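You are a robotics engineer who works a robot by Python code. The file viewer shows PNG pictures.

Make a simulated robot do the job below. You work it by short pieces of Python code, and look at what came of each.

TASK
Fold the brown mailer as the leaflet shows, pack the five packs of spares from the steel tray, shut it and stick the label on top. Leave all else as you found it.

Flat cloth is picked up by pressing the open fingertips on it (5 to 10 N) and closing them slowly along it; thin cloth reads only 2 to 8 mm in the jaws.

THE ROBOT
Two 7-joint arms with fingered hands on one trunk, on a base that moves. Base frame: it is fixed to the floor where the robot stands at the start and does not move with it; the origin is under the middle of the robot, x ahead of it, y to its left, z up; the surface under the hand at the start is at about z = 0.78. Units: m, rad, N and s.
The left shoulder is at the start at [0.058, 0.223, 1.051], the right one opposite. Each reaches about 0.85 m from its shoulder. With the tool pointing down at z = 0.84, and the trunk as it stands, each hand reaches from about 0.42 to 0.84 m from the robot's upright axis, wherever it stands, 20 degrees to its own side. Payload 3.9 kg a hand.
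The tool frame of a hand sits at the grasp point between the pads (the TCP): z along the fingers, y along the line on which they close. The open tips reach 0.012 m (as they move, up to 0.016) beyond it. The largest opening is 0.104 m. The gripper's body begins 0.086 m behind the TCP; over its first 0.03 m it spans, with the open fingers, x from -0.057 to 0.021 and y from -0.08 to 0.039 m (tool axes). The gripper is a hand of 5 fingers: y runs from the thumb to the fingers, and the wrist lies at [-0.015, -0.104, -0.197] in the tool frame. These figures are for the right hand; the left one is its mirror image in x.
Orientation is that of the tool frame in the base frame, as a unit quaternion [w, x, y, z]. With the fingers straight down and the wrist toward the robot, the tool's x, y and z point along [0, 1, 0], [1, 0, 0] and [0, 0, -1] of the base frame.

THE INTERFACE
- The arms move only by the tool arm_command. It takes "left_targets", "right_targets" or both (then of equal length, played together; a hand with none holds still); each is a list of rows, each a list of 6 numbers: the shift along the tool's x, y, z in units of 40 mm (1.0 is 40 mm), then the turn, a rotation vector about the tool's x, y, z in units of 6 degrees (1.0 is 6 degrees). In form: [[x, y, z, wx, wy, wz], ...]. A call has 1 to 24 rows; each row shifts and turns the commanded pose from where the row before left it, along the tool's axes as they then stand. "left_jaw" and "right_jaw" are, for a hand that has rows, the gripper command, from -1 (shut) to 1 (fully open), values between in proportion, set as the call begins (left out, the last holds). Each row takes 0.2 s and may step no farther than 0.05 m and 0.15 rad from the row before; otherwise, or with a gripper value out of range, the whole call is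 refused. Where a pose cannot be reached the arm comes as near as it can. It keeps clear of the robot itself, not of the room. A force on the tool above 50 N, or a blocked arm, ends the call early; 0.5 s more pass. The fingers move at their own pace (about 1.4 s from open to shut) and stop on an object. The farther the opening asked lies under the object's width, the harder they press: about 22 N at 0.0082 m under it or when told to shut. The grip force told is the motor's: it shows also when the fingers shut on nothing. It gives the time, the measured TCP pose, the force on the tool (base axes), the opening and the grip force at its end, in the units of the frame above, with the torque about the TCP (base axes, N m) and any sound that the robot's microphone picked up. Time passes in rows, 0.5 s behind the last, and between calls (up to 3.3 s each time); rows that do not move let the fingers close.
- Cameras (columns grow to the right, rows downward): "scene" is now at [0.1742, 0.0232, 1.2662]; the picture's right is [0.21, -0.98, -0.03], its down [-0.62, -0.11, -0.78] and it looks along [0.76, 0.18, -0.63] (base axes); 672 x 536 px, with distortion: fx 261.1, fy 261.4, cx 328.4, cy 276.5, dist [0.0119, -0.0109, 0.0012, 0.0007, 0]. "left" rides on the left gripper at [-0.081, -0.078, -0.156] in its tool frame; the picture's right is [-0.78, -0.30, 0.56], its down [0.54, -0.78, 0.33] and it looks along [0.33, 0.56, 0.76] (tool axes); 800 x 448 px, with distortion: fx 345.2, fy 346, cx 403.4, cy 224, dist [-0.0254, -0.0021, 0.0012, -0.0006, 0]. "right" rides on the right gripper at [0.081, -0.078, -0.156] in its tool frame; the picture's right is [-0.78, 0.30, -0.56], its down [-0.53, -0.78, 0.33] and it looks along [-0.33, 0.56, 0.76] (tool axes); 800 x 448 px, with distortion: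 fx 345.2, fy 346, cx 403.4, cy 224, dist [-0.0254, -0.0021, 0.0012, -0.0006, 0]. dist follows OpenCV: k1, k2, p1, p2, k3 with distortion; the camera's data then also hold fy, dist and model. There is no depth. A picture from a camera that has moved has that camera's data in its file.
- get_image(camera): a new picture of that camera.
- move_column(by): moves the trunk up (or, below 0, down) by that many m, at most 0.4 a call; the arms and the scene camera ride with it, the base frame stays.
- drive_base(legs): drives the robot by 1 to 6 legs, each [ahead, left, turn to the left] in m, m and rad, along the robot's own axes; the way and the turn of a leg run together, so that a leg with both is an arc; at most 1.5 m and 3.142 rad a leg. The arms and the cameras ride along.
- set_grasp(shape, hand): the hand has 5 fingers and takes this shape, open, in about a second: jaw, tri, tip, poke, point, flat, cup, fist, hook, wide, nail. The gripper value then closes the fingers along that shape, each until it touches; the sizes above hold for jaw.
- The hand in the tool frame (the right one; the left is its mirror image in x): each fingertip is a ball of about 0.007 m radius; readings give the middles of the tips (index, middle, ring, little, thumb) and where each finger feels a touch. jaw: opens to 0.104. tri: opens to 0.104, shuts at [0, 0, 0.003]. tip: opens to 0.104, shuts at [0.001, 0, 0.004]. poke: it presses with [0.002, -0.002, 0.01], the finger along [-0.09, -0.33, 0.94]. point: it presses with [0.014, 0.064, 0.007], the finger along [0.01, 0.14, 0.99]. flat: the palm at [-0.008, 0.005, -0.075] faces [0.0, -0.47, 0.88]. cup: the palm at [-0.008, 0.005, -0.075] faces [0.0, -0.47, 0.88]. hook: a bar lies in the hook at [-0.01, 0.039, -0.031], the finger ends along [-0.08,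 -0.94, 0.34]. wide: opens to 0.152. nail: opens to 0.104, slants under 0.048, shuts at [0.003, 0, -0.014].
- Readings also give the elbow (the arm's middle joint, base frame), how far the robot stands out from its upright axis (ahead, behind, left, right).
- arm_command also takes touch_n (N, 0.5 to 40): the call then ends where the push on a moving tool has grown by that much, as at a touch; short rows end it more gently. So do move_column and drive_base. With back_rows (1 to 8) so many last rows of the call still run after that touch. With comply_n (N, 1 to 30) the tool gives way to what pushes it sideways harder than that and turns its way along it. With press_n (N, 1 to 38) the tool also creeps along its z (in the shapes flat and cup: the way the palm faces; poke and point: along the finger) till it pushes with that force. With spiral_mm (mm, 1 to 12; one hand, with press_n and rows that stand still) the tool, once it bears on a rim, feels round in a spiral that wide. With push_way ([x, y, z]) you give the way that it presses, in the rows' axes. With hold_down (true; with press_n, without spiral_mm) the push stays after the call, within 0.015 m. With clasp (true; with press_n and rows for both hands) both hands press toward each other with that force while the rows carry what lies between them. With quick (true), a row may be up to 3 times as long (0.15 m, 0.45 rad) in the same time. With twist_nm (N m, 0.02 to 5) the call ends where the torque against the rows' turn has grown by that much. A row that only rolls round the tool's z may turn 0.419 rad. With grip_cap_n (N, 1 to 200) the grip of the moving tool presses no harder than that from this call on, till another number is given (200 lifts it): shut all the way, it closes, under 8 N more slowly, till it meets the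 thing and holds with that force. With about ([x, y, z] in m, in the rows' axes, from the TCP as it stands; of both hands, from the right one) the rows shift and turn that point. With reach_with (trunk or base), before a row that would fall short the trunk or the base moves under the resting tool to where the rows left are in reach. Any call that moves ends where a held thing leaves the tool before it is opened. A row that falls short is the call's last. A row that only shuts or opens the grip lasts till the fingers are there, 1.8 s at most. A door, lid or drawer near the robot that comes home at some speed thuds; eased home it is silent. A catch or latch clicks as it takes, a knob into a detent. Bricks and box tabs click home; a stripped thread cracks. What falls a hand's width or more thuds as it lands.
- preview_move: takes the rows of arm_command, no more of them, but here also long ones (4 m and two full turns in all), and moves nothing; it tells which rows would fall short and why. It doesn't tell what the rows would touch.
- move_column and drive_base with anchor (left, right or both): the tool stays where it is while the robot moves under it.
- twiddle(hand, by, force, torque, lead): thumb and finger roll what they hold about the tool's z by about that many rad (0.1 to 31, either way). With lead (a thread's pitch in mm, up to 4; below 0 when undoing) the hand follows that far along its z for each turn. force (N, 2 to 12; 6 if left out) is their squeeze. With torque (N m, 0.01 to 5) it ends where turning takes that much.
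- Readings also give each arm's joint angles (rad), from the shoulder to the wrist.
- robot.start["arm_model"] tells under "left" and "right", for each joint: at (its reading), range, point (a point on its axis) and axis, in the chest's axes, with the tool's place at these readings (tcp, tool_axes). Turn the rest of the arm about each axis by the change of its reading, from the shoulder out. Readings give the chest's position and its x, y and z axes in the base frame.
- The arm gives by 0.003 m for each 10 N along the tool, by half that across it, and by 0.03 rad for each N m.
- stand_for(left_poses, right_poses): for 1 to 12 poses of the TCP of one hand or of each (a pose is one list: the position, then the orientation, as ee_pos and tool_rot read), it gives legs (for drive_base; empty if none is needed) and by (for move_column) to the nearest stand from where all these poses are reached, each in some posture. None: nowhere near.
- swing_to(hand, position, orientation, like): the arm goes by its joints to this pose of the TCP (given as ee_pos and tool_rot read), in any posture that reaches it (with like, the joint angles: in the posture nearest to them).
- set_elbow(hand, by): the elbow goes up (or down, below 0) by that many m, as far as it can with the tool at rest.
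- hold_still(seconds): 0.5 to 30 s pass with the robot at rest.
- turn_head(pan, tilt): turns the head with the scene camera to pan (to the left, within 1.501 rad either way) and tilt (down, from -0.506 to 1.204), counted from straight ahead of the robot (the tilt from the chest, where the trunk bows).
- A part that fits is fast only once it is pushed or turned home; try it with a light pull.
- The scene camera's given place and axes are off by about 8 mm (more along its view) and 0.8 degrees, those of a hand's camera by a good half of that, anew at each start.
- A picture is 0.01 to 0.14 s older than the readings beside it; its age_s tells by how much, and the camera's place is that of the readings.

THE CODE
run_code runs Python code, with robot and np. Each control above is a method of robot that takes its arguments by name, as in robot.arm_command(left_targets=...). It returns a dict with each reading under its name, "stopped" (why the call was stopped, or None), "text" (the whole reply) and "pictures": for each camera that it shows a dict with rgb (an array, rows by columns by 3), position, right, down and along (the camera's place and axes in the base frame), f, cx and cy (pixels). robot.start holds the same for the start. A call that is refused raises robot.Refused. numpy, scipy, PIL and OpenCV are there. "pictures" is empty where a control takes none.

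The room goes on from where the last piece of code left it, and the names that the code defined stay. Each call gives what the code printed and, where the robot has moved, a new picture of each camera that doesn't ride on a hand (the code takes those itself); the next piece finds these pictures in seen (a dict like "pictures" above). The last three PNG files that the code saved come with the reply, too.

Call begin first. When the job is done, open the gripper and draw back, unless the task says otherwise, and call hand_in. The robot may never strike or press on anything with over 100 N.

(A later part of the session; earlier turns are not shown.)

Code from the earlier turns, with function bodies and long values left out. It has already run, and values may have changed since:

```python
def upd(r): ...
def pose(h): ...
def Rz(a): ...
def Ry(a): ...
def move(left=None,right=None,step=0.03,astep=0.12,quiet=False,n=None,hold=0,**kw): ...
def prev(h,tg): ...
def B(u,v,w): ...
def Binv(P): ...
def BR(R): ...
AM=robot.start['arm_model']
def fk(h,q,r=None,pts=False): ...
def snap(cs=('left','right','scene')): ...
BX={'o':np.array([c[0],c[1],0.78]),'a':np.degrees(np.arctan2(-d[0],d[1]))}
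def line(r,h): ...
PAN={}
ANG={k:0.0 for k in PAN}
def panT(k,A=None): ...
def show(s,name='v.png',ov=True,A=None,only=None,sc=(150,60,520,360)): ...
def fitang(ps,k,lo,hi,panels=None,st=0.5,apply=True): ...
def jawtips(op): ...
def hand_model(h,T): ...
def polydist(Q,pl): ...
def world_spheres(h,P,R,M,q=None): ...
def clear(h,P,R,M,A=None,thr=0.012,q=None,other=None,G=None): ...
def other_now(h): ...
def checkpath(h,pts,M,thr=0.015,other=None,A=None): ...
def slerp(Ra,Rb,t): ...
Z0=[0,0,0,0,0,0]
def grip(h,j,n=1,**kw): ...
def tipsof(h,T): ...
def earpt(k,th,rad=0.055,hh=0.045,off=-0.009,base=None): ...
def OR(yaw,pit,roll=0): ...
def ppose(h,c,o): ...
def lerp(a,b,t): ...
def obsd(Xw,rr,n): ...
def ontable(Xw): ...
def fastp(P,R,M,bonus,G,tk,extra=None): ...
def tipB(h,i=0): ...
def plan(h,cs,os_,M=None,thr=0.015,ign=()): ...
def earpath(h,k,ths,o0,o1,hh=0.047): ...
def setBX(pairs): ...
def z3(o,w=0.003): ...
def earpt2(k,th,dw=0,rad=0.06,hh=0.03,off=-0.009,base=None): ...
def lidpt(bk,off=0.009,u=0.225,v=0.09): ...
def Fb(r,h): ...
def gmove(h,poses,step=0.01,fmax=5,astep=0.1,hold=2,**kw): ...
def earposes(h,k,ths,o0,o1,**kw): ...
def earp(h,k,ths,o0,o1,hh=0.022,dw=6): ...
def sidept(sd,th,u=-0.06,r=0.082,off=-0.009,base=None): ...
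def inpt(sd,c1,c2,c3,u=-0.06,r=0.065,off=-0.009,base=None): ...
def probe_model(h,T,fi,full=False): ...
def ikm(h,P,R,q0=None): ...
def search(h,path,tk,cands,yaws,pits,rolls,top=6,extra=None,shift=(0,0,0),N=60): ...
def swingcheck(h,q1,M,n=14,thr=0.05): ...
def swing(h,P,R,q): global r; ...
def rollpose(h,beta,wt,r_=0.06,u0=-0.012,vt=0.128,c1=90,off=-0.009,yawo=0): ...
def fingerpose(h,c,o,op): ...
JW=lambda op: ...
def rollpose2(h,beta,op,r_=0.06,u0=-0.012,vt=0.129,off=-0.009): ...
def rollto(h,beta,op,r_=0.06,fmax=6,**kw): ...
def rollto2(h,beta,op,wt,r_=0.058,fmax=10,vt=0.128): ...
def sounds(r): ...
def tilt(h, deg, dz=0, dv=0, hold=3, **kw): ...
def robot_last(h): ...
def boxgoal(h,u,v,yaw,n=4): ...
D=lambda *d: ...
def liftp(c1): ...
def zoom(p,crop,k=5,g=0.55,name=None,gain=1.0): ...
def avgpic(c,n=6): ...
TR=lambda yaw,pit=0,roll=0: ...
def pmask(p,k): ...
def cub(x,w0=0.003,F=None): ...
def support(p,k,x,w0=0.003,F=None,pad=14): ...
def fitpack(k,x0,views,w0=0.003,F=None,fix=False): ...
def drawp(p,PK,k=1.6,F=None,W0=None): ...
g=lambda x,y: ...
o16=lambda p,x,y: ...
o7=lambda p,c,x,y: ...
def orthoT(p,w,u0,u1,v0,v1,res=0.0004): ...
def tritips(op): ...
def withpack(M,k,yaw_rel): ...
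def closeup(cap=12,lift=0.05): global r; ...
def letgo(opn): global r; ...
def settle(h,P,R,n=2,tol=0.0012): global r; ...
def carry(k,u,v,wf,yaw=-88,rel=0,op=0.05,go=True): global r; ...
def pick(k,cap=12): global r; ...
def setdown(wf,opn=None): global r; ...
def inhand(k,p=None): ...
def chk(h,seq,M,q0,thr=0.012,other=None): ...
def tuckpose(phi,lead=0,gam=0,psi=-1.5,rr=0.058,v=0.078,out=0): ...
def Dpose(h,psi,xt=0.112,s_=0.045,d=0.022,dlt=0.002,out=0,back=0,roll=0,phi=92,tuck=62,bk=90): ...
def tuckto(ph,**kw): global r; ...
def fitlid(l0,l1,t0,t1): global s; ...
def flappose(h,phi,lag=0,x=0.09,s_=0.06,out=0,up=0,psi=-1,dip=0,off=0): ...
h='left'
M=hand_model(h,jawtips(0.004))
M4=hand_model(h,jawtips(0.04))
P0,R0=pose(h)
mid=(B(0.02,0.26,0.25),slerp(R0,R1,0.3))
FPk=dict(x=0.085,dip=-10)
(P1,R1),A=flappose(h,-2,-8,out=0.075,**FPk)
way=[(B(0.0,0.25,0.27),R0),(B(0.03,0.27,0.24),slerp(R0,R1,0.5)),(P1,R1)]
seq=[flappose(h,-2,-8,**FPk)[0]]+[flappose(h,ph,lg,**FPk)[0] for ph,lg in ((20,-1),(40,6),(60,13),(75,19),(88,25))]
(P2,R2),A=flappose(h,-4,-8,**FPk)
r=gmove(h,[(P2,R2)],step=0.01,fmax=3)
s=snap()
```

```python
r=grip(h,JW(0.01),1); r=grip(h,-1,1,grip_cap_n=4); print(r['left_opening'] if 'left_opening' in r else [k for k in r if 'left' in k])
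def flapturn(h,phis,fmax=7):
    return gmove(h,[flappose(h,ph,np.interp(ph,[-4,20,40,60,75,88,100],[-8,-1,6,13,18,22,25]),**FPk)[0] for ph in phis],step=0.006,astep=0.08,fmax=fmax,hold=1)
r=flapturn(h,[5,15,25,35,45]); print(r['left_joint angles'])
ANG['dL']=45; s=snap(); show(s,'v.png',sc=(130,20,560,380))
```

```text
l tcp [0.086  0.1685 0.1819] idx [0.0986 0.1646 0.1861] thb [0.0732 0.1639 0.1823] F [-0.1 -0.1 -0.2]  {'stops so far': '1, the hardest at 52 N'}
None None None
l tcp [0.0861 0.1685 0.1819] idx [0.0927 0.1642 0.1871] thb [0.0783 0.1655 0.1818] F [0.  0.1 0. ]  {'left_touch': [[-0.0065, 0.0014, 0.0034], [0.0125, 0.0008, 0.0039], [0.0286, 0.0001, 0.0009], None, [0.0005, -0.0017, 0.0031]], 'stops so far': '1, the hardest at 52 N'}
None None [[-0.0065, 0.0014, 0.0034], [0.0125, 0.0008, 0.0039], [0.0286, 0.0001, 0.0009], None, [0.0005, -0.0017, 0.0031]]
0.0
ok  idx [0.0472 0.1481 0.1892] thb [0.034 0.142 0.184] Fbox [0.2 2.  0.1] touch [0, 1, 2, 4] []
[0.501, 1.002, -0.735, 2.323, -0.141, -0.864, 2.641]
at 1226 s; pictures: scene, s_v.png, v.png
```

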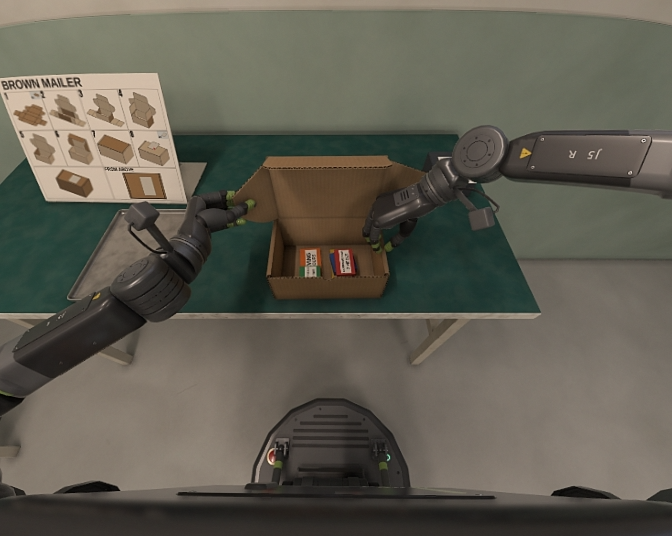

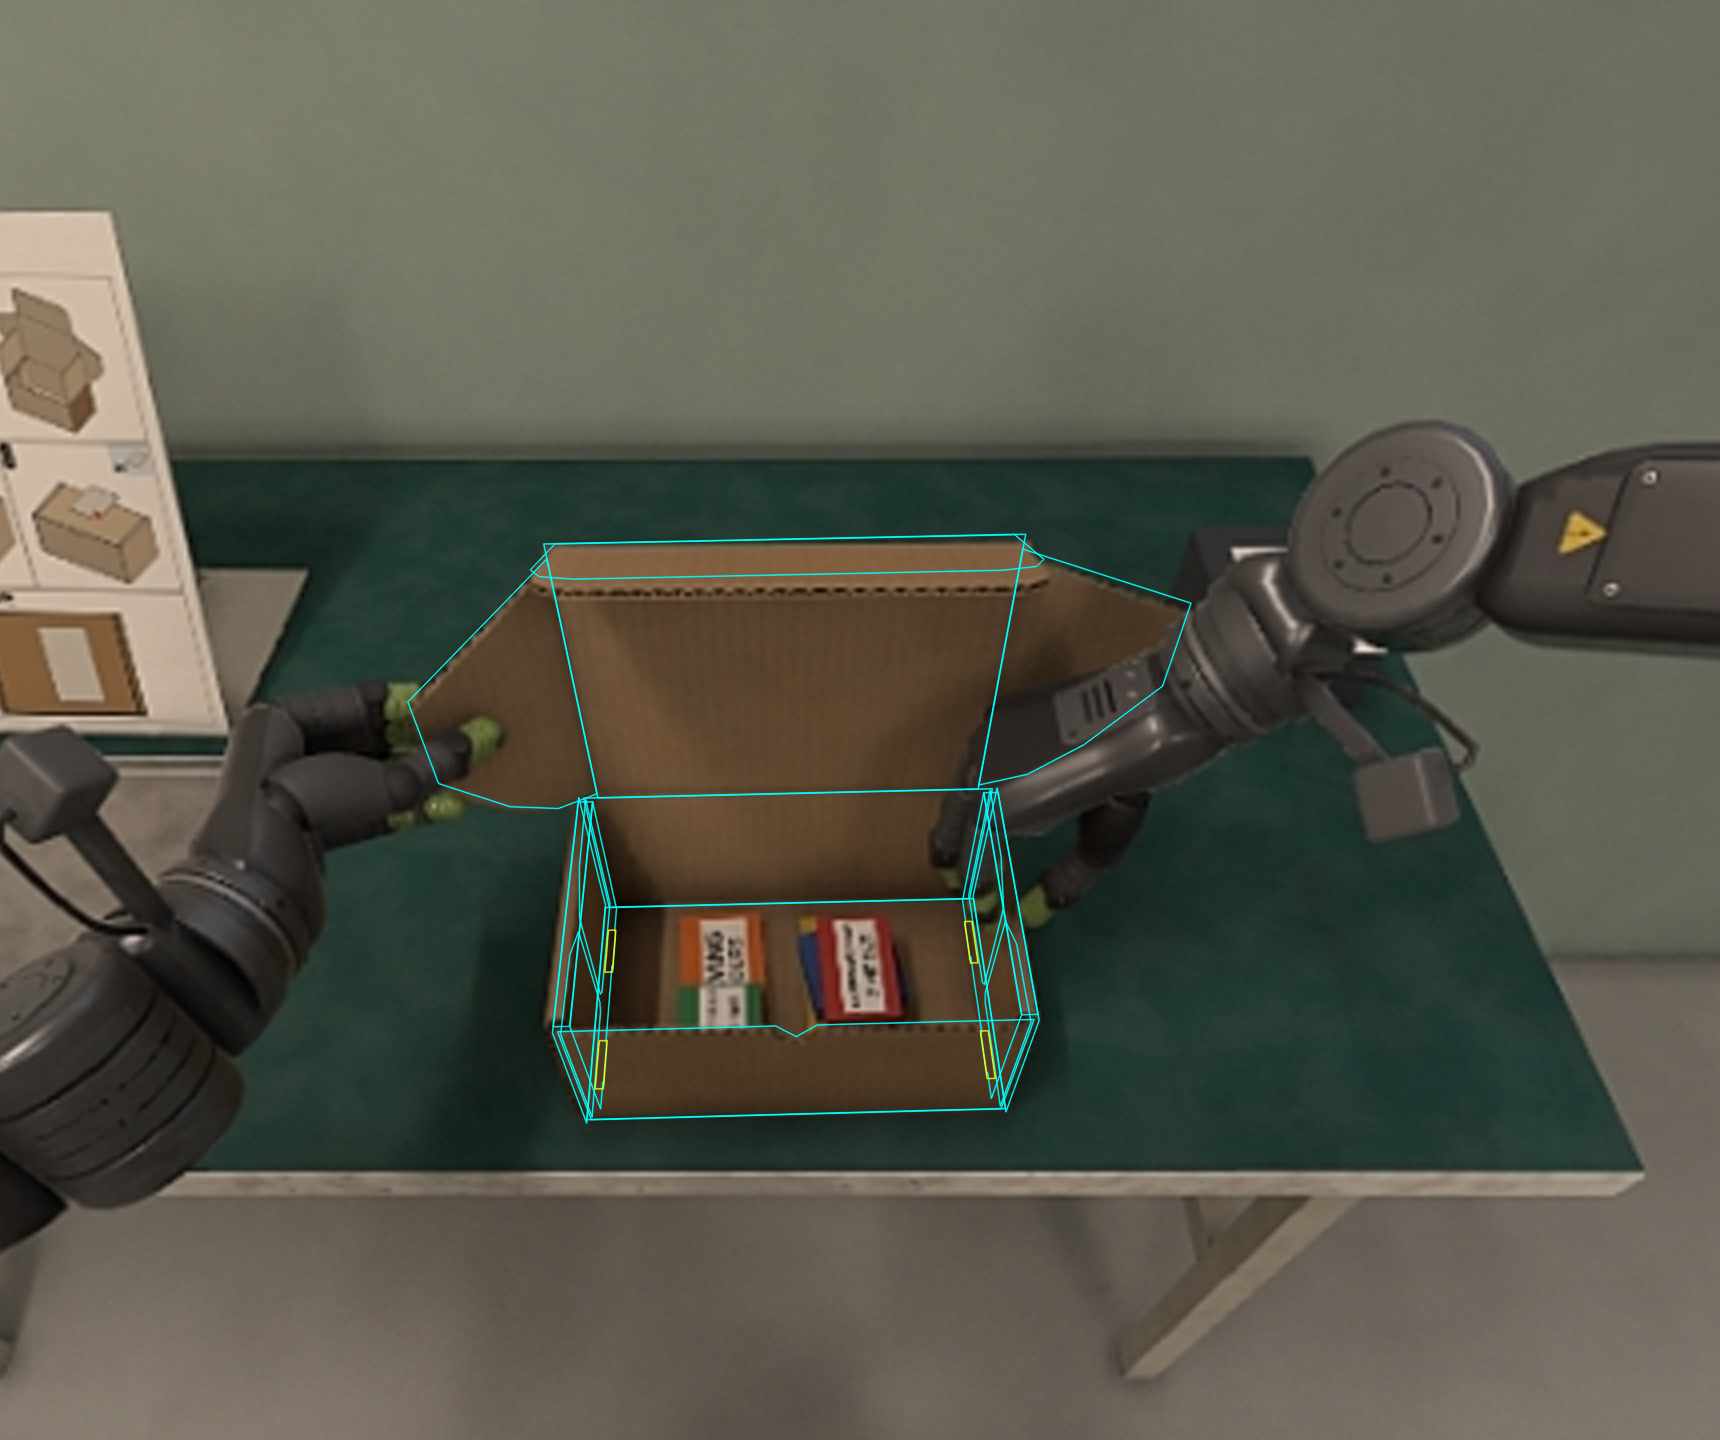

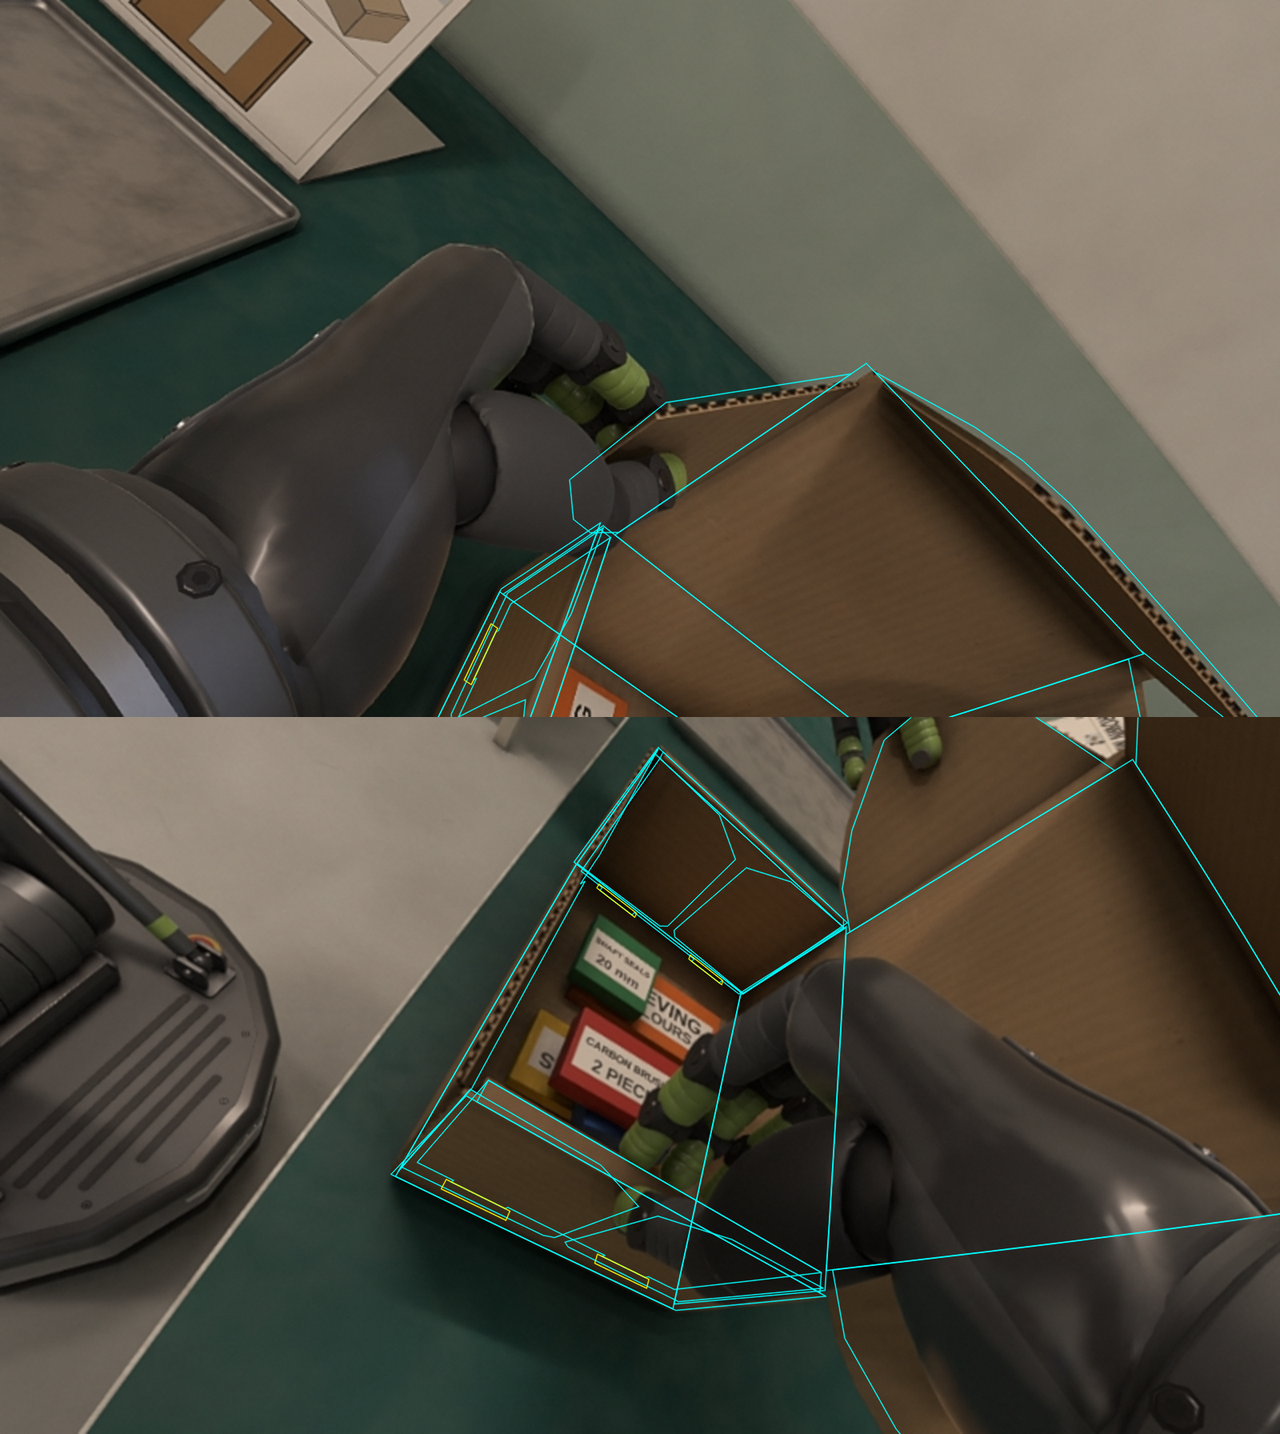

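```python
r=flapturn(h,[55,65,75,86]); print(r['left_joint angles'])
ANG['dL']=88; s1=snap()
r=flapturn(h,[75,65,56]); r=grip(h,JW(0.04),1,grip_cap_n=200)
fitang(s1,'lid',-5,10,['lid','dR']); fitang(s1,'dL',75,100,['dL']); show(s1,'a.png',sc=(130,20,560,380))
s=snap(); fitang(s,'lid',-5,10,['lid','dR']); fitang(s,'dL',30,80,['dL']); show(s,'v.png',sc=(130,20,560,380))
```

```text
ok  idx [0.0298 0.1159 0.1879] thb [0.021 0.104 0.184] Fbox [0.5 3.3 1. ] touch [0, 1, 2, 4] []
[0.51, 0.452, -0.901, 2.332, -0.661, -1.616, 2.473]
ok  idx [0.0406 0.1385 0.1877] thb [0.027 0.13  0.183] Fbox [ 0.   0.5 -1.3] touch [0, 1, 2, 4] []
l tcp [0.0327 0.1391 0.1828] idx [0.0562 0.1543 0.1871] thb [0.0152 0.1172 0.1835] F [ 0.2  0.1 -0.5]  {'stops so far': '1, the hardest at 52 N'}
None None None
lid -> 0.0 score 52.1 median 33.7
dL -> 85.0 score 11.6 median 9.9
lid -> -0.5 score 51.0 median 31.1
dL -> 52.0 score 19.1 median 8.9
at 1232 s; pictures: scene, a.png, s_v.png, v.png
```

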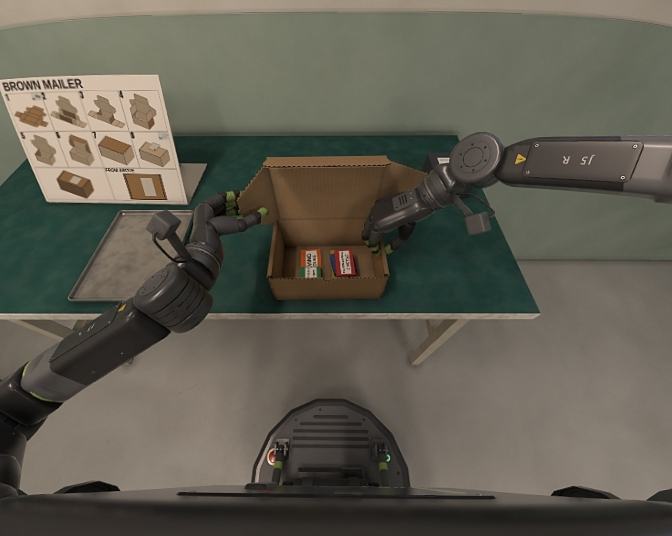

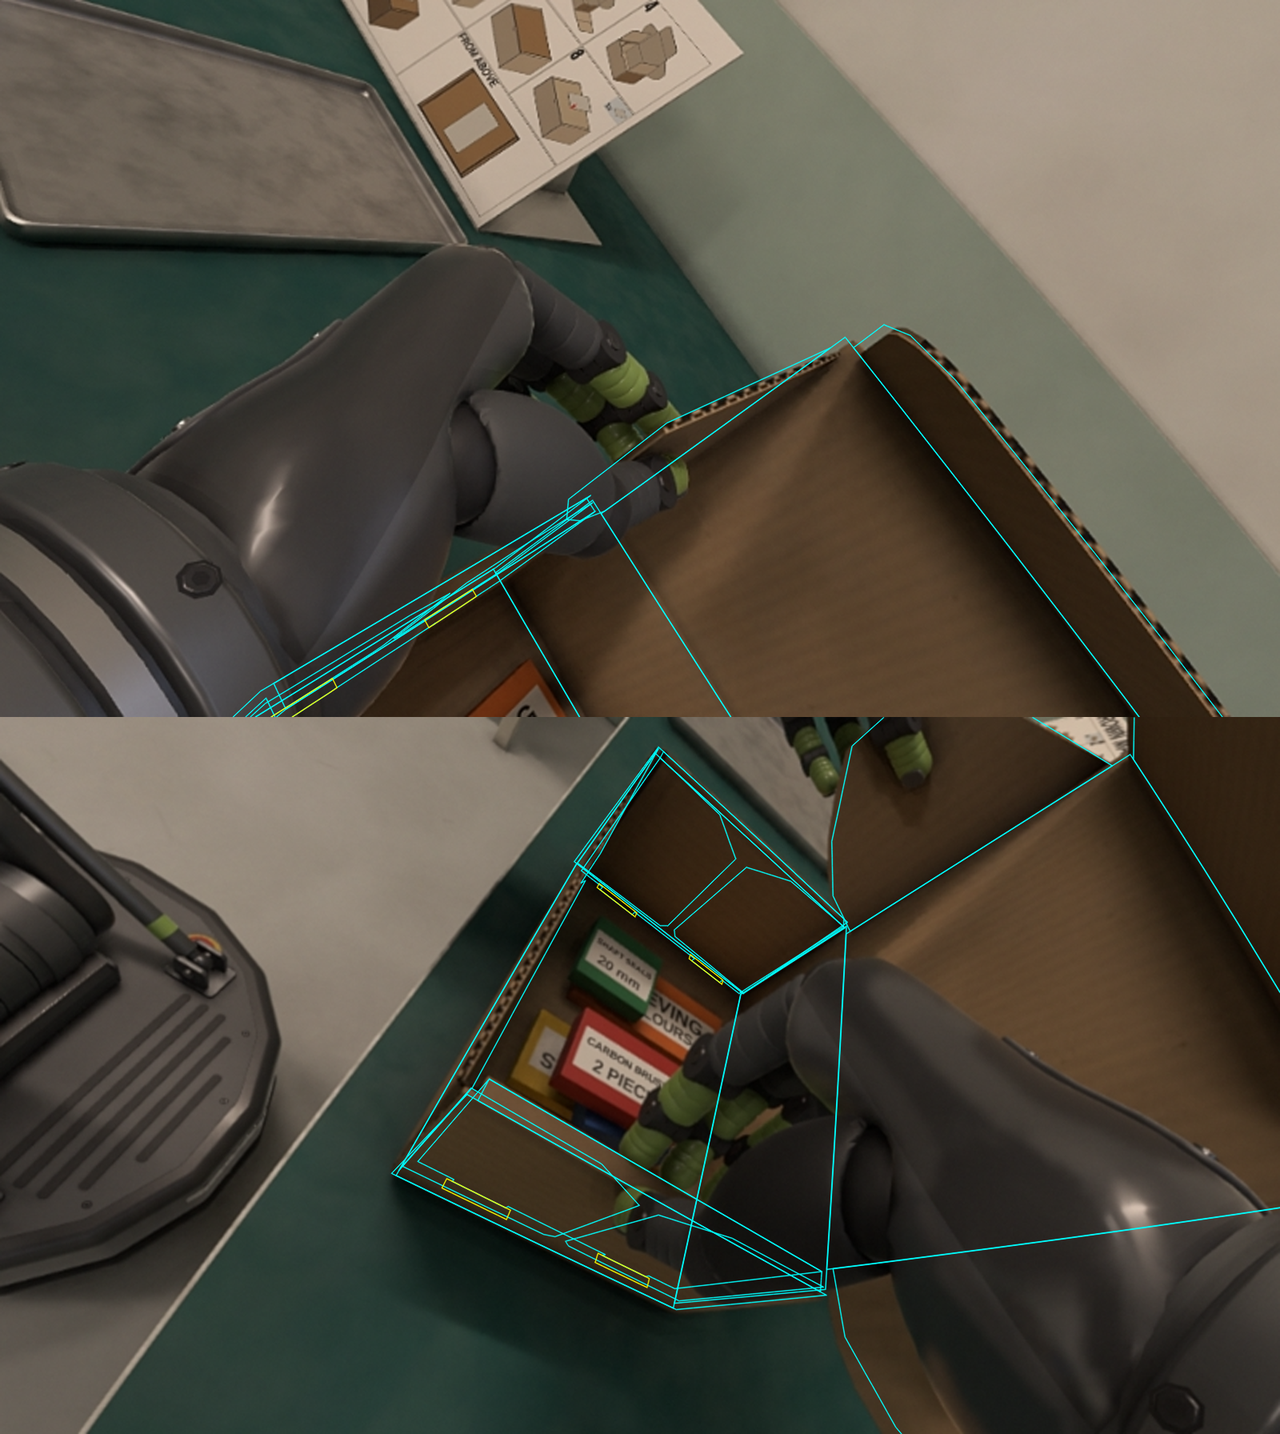

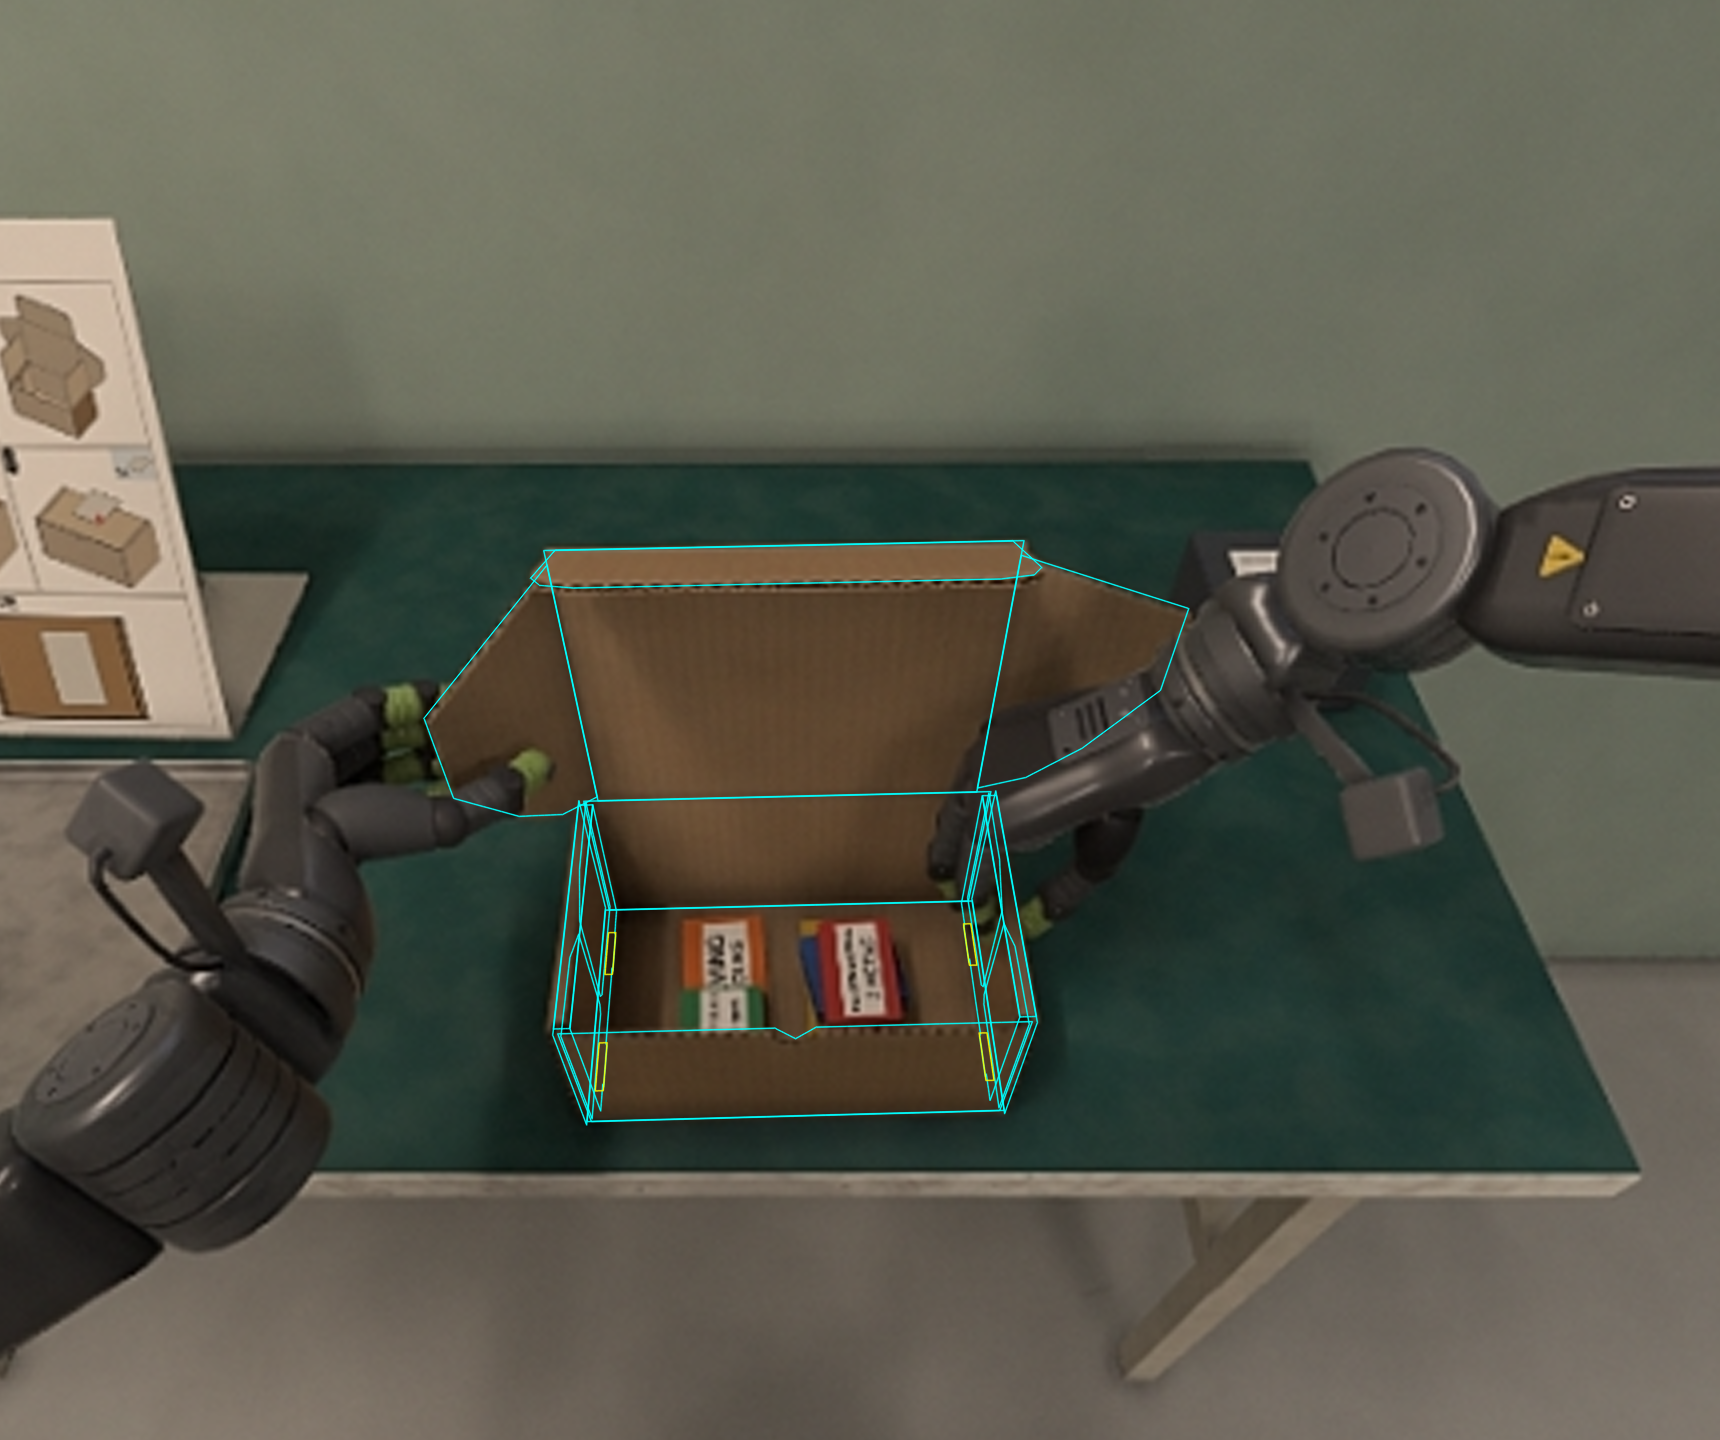

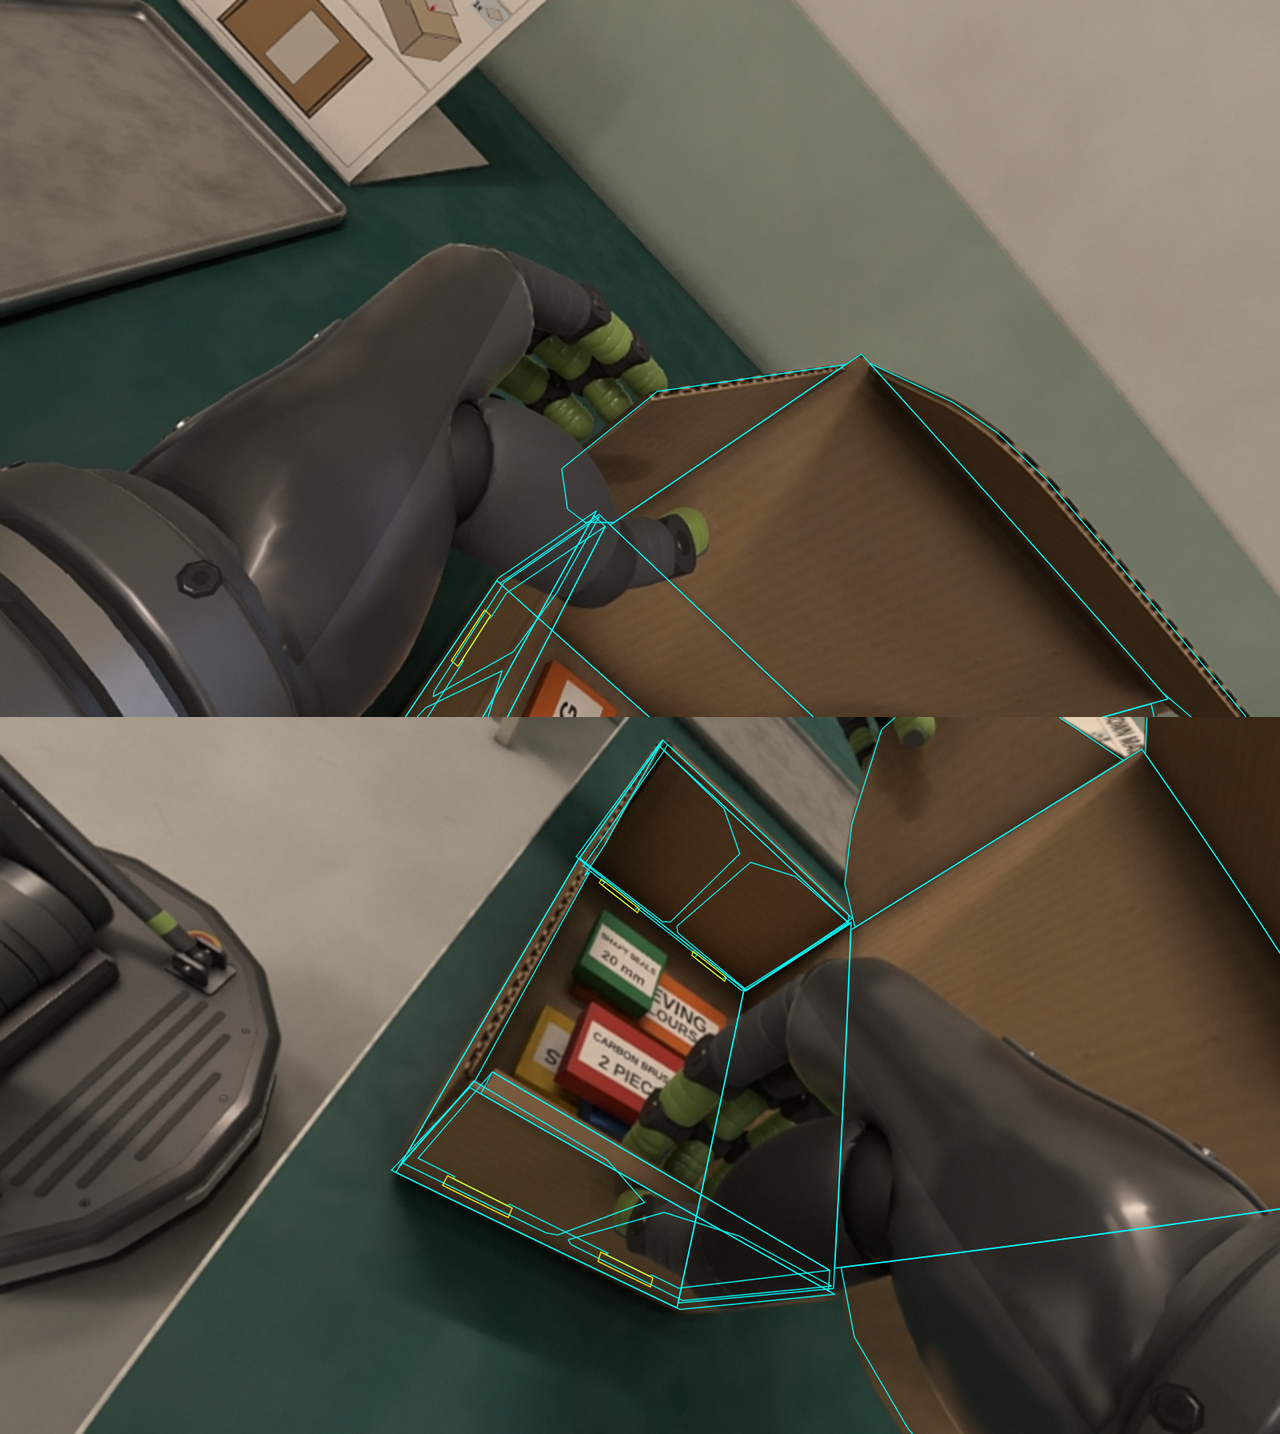

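```python
line(r,'right'); print(r['right_opening'], r.get('right_touch'))
(P3,R3),A=flappose(h,56,11,out=0.05,**FPk)
r=gmove(h,[(P3,R3)],step=0.012,fmax=3,hold=1)
M3=hand_model('left',jawtips(0.003))
for u,pit,yaw in ((-0.045,-15,-88),(-0.05,-25,-88),(-0.05,-3,-88)):
  for rot in (0,-15,-25):
    R=BR(Ry(rot))@OR(yaw,pit); P=B(u,0.1135,0.102)
    q,e1,e2=ikm('left',P,R); print(u,pit,rot,(Rz(-BX['a'])@R)[:,2].round(2),q.round(2),round(e1,4),clear('left',P,R,M3,q=q,thr=0.02))
for v in (0.06,):
  for yaw,pit in ((0,-3),(0,-15)):
    R=OR(yaw,pit); P=B(-0.0765,v,0.102)
    q,e1,e2=ikm('left',P,R); print('front',pit,q.round(2),round(e1,4),clear('left',P,R,M3,q=q,thr=0.02))
```

```text
r tcp [-0.0128 -0.1141  0.0949] idx [-0.0181 -0.1045  0.0921] thb [-0.0127 -0.1256  0.0907] F [-0.1 -0.4  7.3]  {'right_still pressing with': 9, 'right_touch': [[0.0064, 0.0032, 0.0037], [-0.011, 0.0036, 0.0043], [-0.0271, 0.0042, 0.0007], None, [0.0007, -0.0065, 0.0031]], 'stops so far': '1, the hardest at 52 N'}
0.0058 [[0.0064, 0.0032, 0.0037], [-0.011, 0.0036, 0.0043], [-0.0271, 0.0042, 0.0007], None, [0.0007, -0.0065, 0.0031]]
ok  idx [0.0178 0.1919 0.1991] thb [-0.022  0.154  0.195] Fbox [-0.7  0.1  0.5] touch [] []
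-0.045 -15 0 [-0.03 -0.26 -0.97] [ 1.2   0.95 -1.2   1.82 -1.09  1.05  2.13] 0.0 thumb3/oL:-5 thumb3/sL:-5 index3/sL:-3 index3/iL:-3 thumb3/efL:-2 middle3/sL:-1 middle3/iL:-1
-0.045 -15 -15 [ 0.22 -0.26 -0.94] [ 1.14  1.04 -1.16  2.   -1.28  0.88  2.09] 0.0 thumb3/oL:-5 thumb3/sL:-5 index3/sL:-4 index3/iL:-4 thumb3/efL:-1 middle3/sL:-0 middle3/iL:-0
-0.045 -15 -25 [ 0.38 -0.26 -0.89] [ 1.07  1.09 -1.13  2.1  -1.43  0.76  2.07] 0.0 thumb3/sL:-5 thumb3/oL:-5 index3/sL:-4 index3/iL:-4 thumb3/efL:-1 index3/efL:1 middle3/sL:1
-0.05 -25 0 [-0.04 -0.42 -0.91] [ 1.04  0.98 -1.08  1.79 -0.94  1.02  1.96] 0.0 thumb3/oL:-6 thumb3/sL:-6 thumb3/efL:-3 index3/sL:-2 index3/iL:-2 middle3/sL:-1 middle3/iL:-1
-0.05 -25 -15 [ 0.19 -0.42 -0.89] [ 0.98  1.05 -1.04  1.94 -1.05  0.86  1.83] 0.0 thumb3/oL:-6 thumb3/sL:-6 index3/sL:-3 index3/iL:-3 thumb3/efL:-3 middle3/sL:1 middle3/iL:1
-0.05 -25 -25 [ 0.34 -0.42 -0.84] [ 0.92  1.1  -1.02  2.03 -1.12  0.75  1.73] 0.0 thumb3/oL:-6 thumb3/sL:-6 index3/sL:-3 index3/iL:-3 thumb3/efL:-3 thumb3/iL:2 index3/efL:2
-0.05 -3 0 [-0.01 -0.05 -1.  ] [ 1.36  0.91 -1.32  1.88 -1.27  1.11  2.35] 0.0 thumb3/oL:-4 thumb3/sL:-4 index3/sL:-4 index3/iL:-4 middle3/sL:-3 middle3/iL:-3 thumb3/efL:-0
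-0.05 -3 -15 [ 0.25 -0.05 -0.97] [ 1.27  0.99 -1.26  2.08 -1.54  0.98  2.41] 0.0 index3/iL:-4 index3/sL:-4 thumb3/sL:-4 thumb3/oL:-4 middle3/sL:-2 middle3/iL:-2 thumb3/efL:-0
-0.05 -3 -25 [ 0.42 -0.05 -0.91] [ 1.16  1.02 -1.17  2.2  -1.77  0.92  2.45] 0.0 index3/iL:-4 thumb3/sL:-4 thumb3/oL:-4 index3/sL:-4 middle3/sL:-0 middle3/iL:-0 thumb3/efL:0
front -3 [ 1.09  0.49 -1.2   2.34  0.5  -1.97  1.43] 0.0 thumb3/front:-1 index3/front:1 middle3/front:1 ring3/front:3 little3/sL:10 little3/iL:10 little3/front:12
front -15 [ 1.05  0.49 -1.32  2.43  0.18 -1.98  1.44] 0.0 thumb3/front:-2 index3/front:2 middle3/front:2 ring3/front:3 little3/front:12 little3/sL:12 little3/iL:12
at 1236 s; pictures: scene
```

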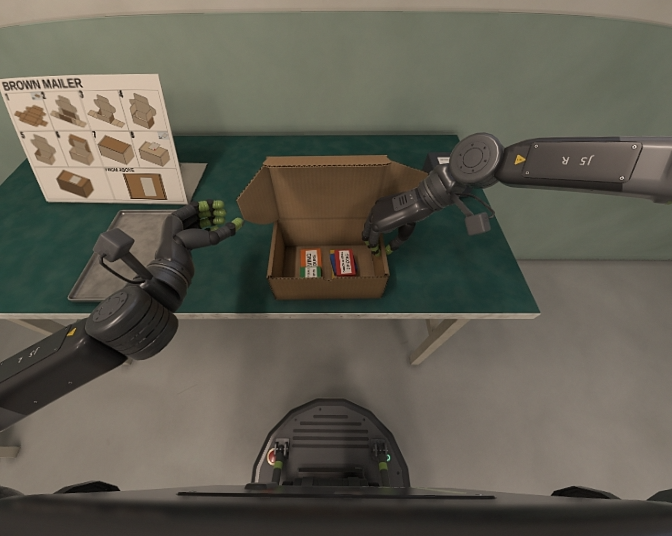

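```python
RH=BR(Ry(-8))@OR(-88,-3); PH=B(-0.047,0.1140,0.102)
def clr(h,P,R,M,keys,A=None,q=None):
    N,W,Rr=world_spheres(h,P,R,M,q); Wb=(W-BX['o'])@Rz(BX['a']); o={}
    for k in keys:
        Rk,t=panT(k,A); d=polydist((Wb-t)@Rk,PAN[k][3])-Rr-0.0012; i=d.argmin(); o[k]=(N[i],round(d[i]*1000))
    return o
print(clr('left',PH,RH,M3,['dL','tuck','lid','front']))
P0,R0=pose('left')
way=[(B(-0.06,0.19,0.19),slerp(R0,RH,0.3)),(B(-0.075,0.14,0.15),slerp(R0,RH,0.9)),(B(-0.05,0.114,0.125),RH)]
checkpath('left',way,M3,thr=0.012,other=other_now('right')); _=prev('left',way+[(PH,RH)])
```

```text
{'dL': (np.str_('palm'), 26), 'tuck': (np.str_('palm'), 60), 'lid': (np.str_('little3'), 79), 'front': (np.str_('index3'), 15)}
  0 [-0.014  0.179  0.194] IK! 0.003 0.01 [ 0.2  1.1 -0.6  2.5 -0.3 -0.9  2.7] 
path checked, 1 remarks; end q [ 1.    0.81 -0.79  2.   -1.55  1.36  2.43]
every row is in reach
left fingertips at the last pose, as now bent (base frame): [[0.385, 0.343, 0.878], [0.401, 0.338, 0.88], [0.416, 0.334, 0.886], [0.428, 0.329, 0.9], [0.404, 0.394, 0.878]]
at 1236 s; pictures: scene
```

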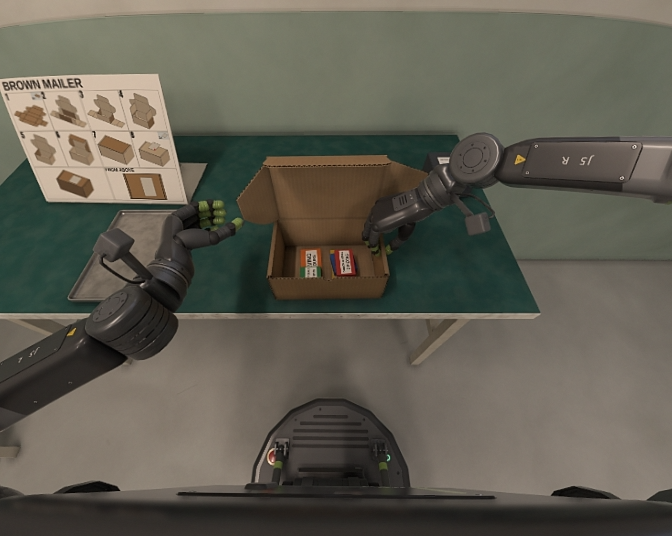

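```python
r=grip('left',JW(0.003),1)
r=move(left=way,step=0.015,astep=0.1,hold=1,quiet=True); print(r['stopped'],r['left_joint angles'],settle('left',*way[-1])); line(r,'left')
r=gmove('left',[(B(-0.047,0.114,0.103),RH)],step=0.004,fmax=3)
r=upd(robot.arm_command(left_targets=[Z0]*8,press_n=8,hold_down=True)); line(r,'left')
s=snap(); show(s,'v.png',sc=(130,20,560,380))
```

```text
l tcp [-0.0056  0.1763  0.1949] idx [0.0038 0.1792 0.1995] thb [-0.0098  0.1672  0.1946] F [-0.1 -0.1  0. ]  {'stops so far': '1, the hardest at 52 N'}
None None None
None [1.058, 0.841, -0.864, 2.005, -1.524, 1.316, 2.443] [-0.0001 -0.0012 -0.0018]
l tcp [-0.0499  0.1128  0.1232] idx [-0.056   0.1048  0.1191] thb [-0.0485  0.1221  0.1194] F [-0.6 -0.5  0.1]  {'stops so far': '1, the hardest at 52 N'}
stop stopped in row 8 (left hand): the force on the tool changed by as much as was asked; the commanded pose now lies on the row's line, as far along as the tool got idx [-0.0544  0.1061  0.1005] thb [-0.047  0.123  0.101] Fbox [-0.1  0.1  1.6] touch [0, 4] []
l tcp [-0.0465  0.1149  0.0989] idx [-0.0532  0.1047  0.0944] thb [-0.0444  0.1268  0.0948] F [-0.3  0.2  4. ]  {'left_still pressing with': 8, 'left_touch': [[-0.0056, 0.0048, 0.0039], [0.0092, 0.0032, 0.0055], None, None, [0.0012, -0.0056, 0.0044]], 'stops so far': '1, the hardest at 52 N'}
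at 1251 s; pictures: scene, s_v.png, v.png
```

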